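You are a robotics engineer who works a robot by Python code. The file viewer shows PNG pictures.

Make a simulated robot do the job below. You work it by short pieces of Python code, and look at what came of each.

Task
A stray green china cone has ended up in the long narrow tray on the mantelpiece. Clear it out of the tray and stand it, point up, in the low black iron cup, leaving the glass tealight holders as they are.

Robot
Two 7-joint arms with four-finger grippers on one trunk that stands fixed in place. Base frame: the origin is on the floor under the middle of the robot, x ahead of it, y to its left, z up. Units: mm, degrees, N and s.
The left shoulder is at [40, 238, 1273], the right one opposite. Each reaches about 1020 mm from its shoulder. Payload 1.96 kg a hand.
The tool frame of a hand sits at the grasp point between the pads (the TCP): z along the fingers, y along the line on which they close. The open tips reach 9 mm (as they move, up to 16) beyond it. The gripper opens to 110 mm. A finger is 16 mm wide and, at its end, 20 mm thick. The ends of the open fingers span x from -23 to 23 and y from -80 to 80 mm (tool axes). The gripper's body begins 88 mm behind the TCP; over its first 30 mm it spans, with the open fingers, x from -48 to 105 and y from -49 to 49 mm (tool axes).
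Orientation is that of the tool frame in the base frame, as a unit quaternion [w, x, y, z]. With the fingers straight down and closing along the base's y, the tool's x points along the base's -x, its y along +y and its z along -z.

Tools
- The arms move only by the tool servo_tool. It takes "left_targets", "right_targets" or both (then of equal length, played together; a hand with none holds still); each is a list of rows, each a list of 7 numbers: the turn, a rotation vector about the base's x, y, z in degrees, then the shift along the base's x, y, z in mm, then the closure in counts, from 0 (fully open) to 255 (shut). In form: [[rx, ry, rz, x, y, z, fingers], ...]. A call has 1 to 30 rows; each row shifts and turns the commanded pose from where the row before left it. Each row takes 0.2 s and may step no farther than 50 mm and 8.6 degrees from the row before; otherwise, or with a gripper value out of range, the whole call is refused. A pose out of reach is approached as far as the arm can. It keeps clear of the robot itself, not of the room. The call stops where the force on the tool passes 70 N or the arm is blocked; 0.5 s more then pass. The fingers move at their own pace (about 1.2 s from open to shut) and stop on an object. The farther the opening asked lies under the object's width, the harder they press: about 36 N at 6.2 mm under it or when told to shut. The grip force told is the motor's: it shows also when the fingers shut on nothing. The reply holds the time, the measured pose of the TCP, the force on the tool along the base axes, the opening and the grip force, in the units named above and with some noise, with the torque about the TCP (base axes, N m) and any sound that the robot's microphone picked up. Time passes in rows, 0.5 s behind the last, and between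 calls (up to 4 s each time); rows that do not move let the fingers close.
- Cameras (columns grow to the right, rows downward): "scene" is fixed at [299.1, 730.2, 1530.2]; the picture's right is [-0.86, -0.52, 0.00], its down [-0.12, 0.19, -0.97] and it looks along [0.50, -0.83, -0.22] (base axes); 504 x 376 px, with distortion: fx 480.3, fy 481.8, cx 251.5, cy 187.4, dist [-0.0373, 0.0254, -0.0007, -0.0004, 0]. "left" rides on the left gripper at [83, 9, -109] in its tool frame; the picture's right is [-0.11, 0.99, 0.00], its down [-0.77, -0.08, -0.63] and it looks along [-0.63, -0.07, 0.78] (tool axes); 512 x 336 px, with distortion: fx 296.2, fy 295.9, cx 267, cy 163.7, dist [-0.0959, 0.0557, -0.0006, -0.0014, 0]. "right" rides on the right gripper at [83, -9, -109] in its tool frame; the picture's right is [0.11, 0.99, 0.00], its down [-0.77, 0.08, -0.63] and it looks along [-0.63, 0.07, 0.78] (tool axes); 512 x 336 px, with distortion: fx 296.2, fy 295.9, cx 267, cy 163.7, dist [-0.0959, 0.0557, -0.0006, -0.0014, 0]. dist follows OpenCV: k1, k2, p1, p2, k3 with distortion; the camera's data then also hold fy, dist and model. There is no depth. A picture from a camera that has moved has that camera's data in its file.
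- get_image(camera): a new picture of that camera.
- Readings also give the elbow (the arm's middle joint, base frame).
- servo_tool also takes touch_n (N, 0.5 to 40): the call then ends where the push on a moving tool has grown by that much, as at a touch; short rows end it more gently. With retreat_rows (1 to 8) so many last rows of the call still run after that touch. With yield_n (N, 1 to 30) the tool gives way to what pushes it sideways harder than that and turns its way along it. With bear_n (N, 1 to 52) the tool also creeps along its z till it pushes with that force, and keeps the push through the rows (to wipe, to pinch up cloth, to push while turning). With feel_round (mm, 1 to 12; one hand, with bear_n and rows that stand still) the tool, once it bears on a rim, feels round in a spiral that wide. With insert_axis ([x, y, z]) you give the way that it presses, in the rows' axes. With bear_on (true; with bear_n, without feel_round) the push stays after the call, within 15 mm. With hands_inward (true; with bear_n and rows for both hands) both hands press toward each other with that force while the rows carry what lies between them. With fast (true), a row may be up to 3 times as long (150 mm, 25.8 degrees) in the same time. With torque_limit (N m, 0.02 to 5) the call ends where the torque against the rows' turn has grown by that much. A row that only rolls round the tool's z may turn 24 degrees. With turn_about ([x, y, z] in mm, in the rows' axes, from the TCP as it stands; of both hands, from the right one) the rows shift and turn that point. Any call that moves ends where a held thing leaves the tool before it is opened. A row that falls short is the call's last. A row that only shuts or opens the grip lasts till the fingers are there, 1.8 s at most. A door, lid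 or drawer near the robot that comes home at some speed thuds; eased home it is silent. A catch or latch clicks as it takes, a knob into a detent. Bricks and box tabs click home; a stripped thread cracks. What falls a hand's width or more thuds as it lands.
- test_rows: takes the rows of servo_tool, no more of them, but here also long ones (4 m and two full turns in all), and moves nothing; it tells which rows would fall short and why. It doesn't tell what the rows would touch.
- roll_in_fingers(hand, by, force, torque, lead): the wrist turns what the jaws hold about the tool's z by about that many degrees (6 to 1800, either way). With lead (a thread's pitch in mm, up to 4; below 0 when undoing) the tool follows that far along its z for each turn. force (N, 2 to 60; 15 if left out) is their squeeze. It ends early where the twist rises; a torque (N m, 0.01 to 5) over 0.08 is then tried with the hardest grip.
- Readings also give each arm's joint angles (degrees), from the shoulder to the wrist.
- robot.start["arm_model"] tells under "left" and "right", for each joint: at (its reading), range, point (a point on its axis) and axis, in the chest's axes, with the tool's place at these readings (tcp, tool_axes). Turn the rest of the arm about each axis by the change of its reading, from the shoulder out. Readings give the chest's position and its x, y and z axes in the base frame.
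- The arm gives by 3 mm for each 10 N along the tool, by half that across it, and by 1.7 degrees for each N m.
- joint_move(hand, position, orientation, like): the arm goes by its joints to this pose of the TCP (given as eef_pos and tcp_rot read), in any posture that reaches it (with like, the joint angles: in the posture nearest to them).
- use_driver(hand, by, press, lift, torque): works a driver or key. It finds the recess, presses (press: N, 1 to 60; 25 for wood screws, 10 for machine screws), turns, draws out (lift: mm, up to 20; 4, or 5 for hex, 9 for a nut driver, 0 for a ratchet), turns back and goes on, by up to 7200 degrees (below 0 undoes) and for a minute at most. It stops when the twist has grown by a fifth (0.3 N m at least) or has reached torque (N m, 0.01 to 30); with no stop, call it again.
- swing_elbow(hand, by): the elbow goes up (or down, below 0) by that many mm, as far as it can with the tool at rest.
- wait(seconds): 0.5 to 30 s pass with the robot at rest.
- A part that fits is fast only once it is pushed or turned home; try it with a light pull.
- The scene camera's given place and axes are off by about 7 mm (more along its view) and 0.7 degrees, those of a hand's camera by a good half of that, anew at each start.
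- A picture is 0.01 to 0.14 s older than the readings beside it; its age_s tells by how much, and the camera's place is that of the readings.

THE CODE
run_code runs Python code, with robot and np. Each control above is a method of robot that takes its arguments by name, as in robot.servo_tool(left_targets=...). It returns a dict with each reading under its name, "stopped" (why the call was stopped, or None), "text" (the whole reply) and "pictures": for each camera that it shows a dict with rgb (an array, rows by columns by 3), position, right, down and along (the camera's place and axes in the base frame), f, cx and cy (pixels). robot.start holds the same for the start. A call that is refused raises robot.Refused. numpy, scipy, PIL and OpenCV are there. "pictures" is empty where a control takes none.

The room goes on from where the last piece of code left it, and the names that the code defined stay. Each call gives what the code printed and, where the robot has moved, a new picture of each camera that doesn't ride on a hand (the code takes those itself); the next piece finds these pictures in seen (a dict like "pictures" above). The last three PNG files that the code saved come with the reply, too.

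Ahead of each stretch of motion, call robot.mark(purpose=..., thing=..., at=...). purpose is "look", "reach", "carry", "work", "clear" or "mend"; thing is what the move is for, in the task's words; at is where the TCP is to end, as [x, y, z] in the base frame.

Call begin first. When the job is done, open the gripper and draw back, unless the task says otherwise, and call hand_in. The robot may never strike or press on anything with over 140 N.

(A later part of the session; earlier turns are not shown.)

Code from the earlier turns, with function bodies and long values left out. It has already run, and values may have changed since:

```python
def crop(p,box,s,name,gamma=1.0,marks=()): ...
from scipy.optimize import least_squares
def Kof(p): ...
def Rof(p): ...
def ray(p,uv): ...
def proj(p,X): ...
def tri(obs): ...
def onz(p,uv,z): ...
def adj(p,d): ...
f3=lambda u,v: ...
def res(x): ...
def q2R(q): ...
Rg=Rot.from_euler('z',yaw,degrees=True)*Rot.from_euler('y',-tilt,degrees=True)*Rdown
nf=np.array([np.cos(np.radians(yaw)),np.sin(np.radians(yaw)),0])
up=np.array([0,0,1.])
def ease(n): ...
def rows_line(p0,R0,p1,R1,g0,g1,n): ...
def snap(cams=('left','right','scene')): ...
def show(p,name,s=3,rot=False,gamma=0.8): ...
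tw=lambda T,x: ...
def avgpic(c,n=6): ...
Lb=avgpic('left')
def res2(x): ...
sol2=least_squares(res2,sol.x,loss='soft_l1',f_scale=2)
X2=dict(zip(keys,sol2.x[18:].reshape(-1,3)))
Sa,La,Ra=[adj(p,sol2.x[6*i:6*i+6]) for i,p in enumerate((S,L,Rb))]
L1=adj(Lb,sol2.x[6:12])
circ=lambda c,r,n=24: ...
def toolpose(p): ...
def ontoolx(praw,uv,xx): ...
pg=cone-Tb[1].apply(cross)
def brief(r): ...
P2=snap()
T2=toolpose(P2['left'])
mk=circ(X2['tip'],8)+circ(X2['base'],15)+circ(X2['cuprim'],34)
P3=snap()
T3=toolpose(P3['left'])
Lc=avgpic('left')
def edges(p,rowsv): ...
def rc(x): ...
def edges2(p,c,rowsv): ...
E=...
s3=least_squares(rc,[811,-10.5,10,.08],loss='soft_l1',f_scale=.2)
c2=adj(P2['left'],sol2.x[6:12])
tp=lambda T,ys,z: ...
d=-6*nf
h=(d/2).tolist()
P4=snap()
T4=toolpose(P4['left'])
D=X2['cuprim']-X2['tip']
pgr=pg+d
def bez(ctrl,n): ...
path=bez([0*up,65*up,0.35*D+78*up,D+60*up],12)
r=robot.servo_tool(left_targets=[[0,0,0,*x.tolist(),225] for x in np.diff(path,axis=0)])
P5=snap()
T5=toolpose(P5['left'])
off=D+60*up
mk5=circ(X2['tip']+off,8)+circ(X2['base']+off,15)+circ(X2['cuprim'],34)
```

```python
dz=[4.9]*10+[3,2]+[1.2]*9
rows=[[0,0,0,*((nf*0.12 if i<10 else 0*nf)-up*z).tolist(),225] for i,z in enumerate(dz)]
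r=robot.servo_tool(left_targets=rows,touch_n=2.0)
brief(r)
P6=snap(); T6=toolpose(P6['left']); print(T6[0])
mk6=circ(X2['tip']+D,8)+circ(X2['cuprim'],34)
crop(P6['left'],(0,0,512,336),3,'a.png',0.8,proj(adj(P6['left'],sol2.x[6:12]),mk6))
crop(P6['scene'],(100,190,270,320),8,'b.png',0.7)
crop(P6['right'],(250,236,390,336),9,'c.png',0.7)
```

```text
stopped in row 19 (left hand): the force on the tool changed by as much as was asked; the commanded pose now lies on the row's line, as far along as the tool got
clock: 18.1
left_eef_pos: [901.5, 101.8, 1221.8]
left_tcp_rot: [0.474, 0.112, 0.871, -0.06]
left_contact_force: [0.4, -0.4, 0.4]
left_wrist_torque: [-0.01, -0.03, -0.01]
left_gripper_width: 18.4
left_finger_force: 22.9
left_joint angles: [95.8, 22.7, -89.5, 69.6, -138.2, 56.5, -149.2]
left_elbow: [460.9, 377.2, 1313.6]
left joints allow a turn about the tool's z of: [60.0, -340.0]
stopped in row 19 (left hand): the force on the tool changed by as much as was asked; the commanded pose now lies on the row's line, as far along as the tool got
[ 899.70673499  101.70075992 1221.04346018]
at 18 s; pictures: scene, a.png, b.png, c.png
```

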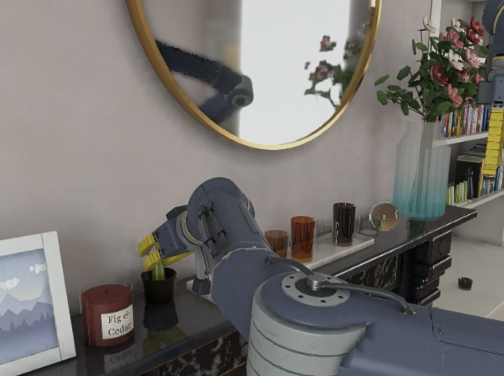

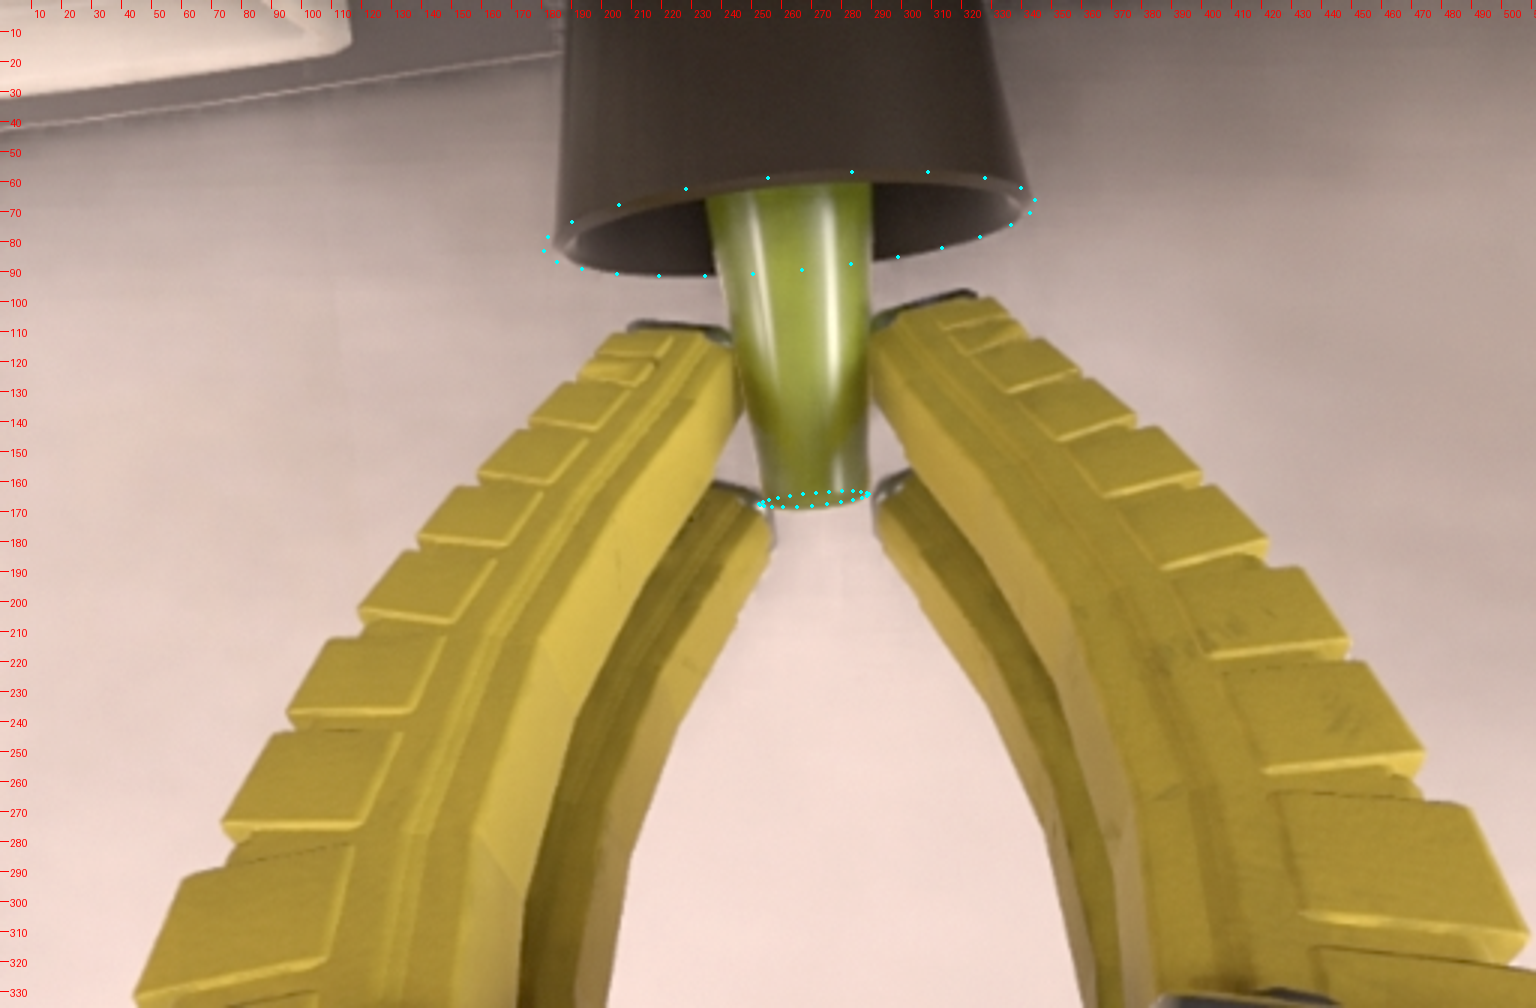

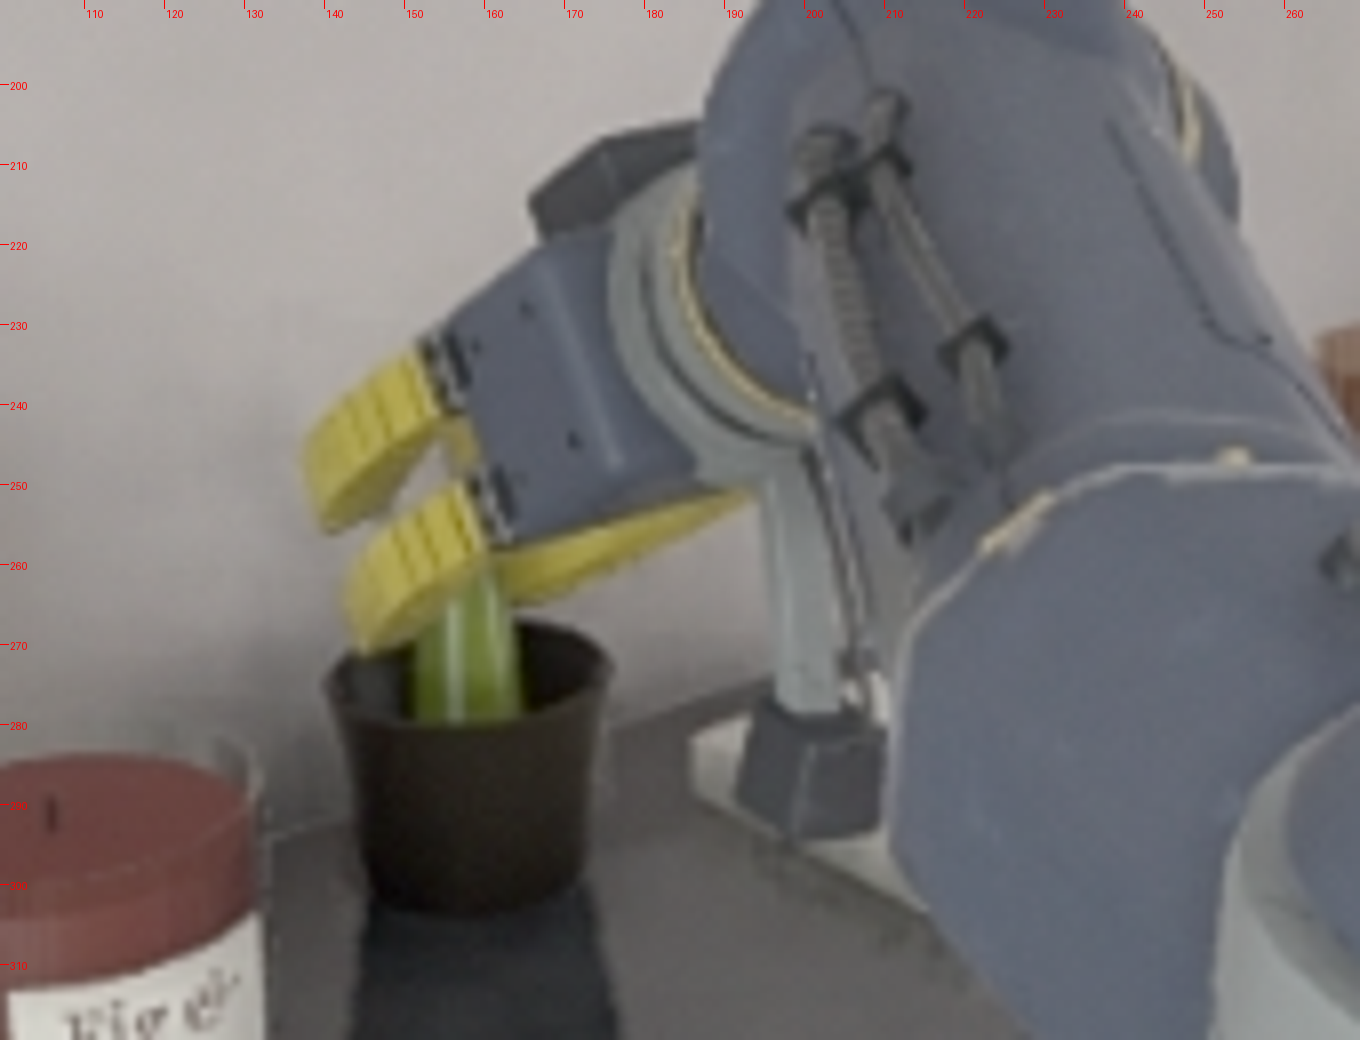

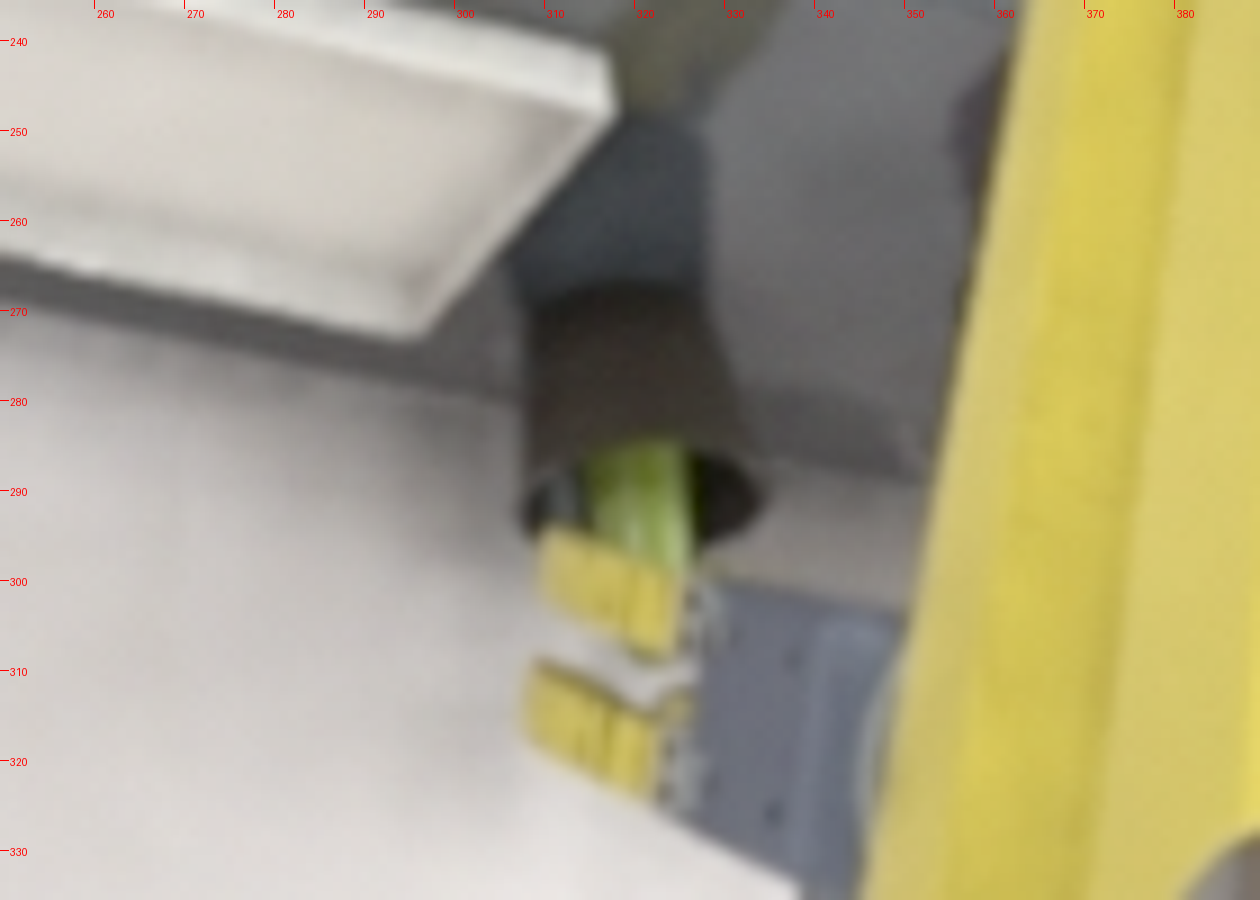

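```python
pn=np.array(r['left_eef_pos']); pe=pn-nf*190+up*120
rows=[[0,0,0,0,0,0,195],[0,0,0,0,0,0,155]]+rows_line(pn,Rg,pe,Rg,140,0,9)
print(robot.test_rows(left_targets=rows)['text'])
robot.mark(purpose='clear',thing='green china cone',at=pe.round(0).tolist())
r=robot.servo_tool(left_targets=rows)
brief(r)
P7=snap()
show(P7['left'],'a.png',rot=True)
crop(P7['scene'],(70,190,270,350),6,'b.png',0.7)
show(P7['right'],'c.png')
```

```text
every row is in reach
None
clock: 21.5
left_eef_pos: [717.5, 149.2, 1341.2]
left_tcp_rot: [0.474, 0.107, 0.872, -0.059]
left_contact_force: [0.1, -0.2, 0.4]
left_wrist_torque: [0.0, 0.01, -0.01]
left_gripper_width: 108.5
left_finger_force: 0.2
left_joint angles: [111.9, 40.0, -90.9, 106.4, -139.8, 76.7, -140.2]
left_elbow: [372.6, 497.9, 1407.2]
left joints allow a turn about the tool's z of: [70.0, -340.0]
at 21 s; pictures: scene, a.png, b.png, c.png
```

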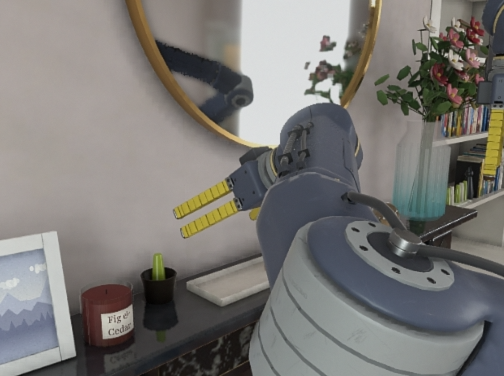

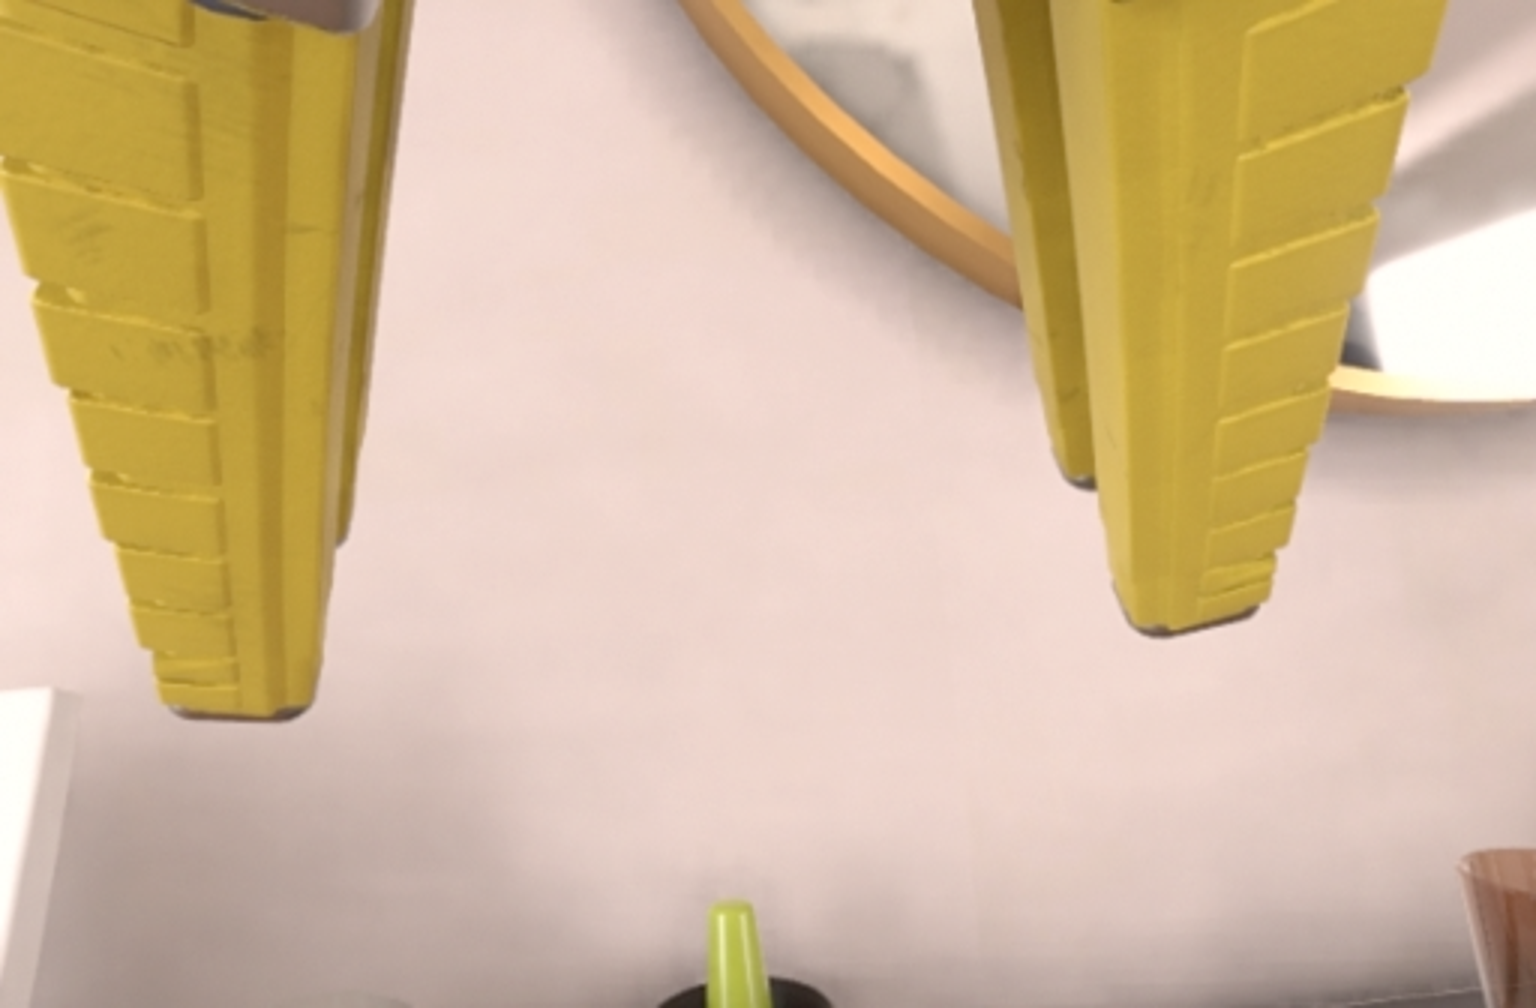

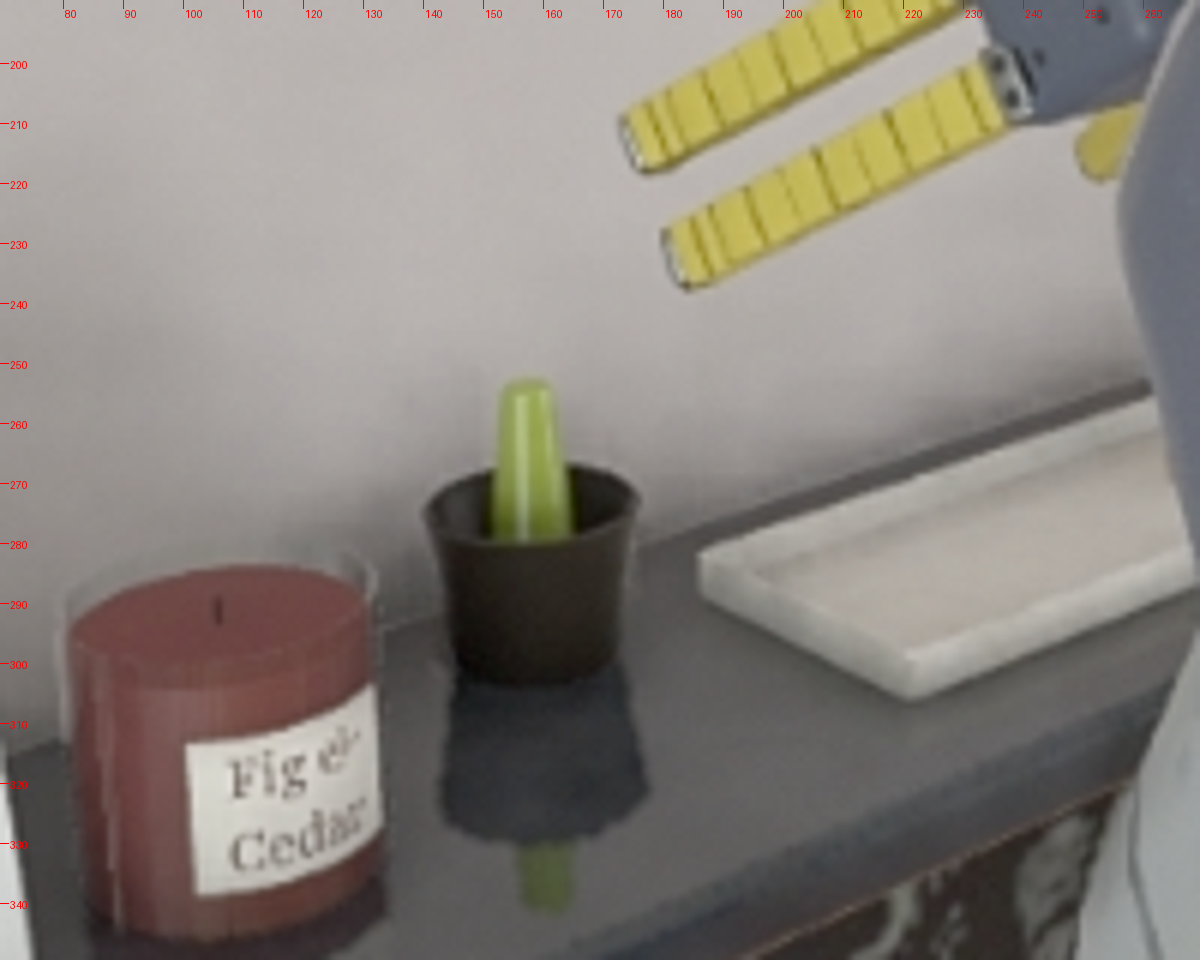

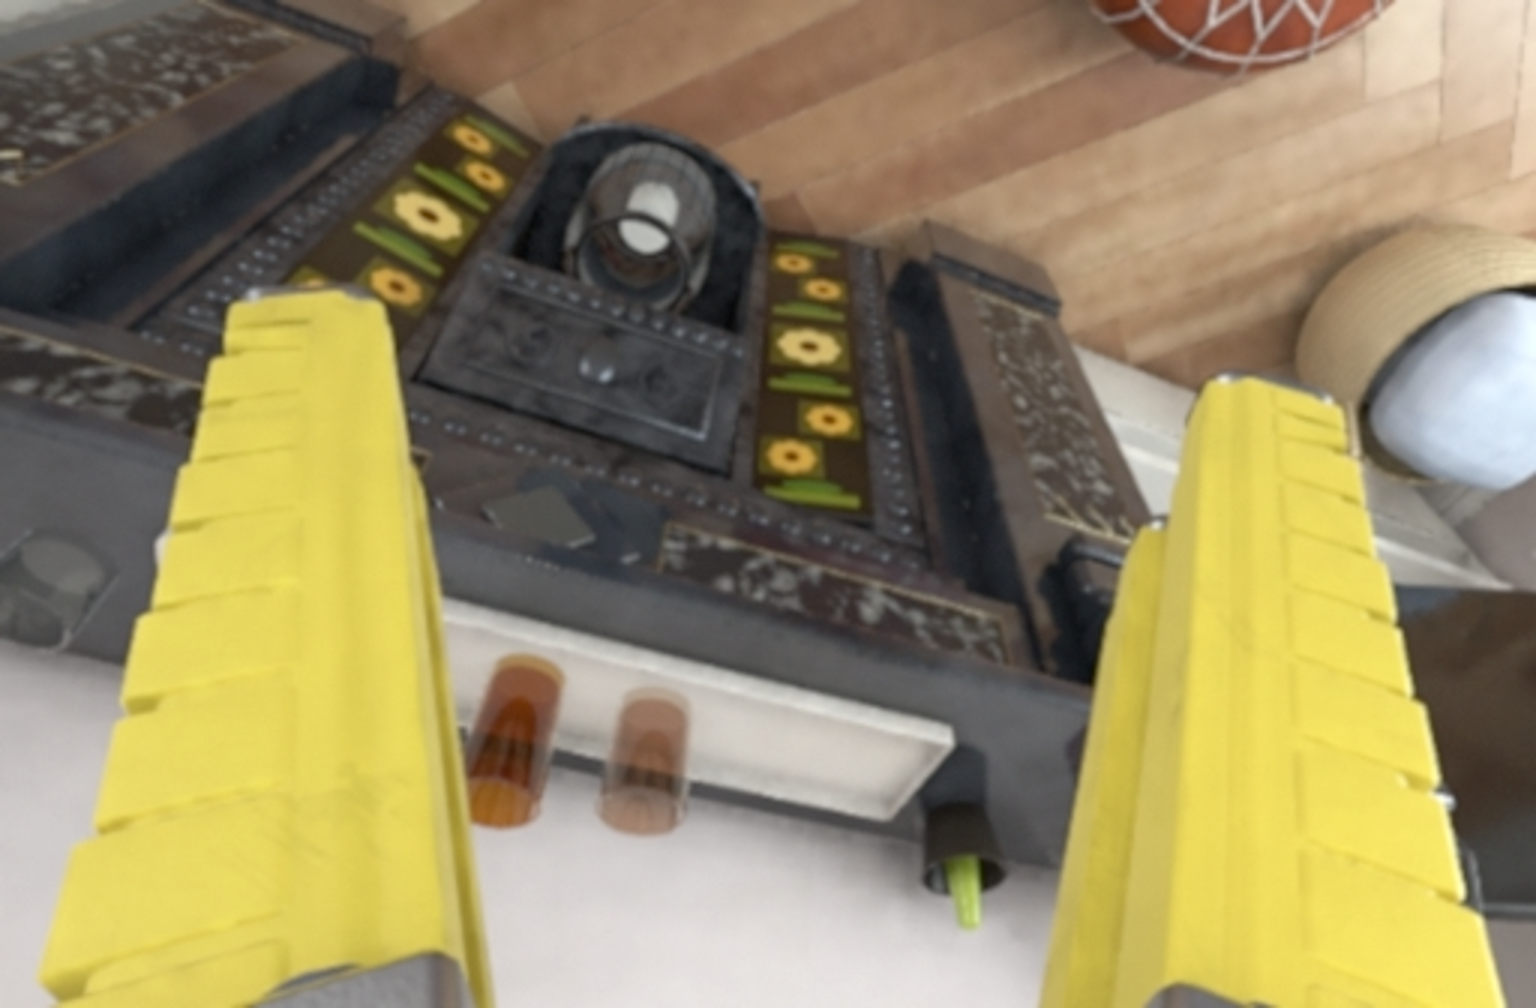

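Request:
hand_in()

```text
Handed in.
```

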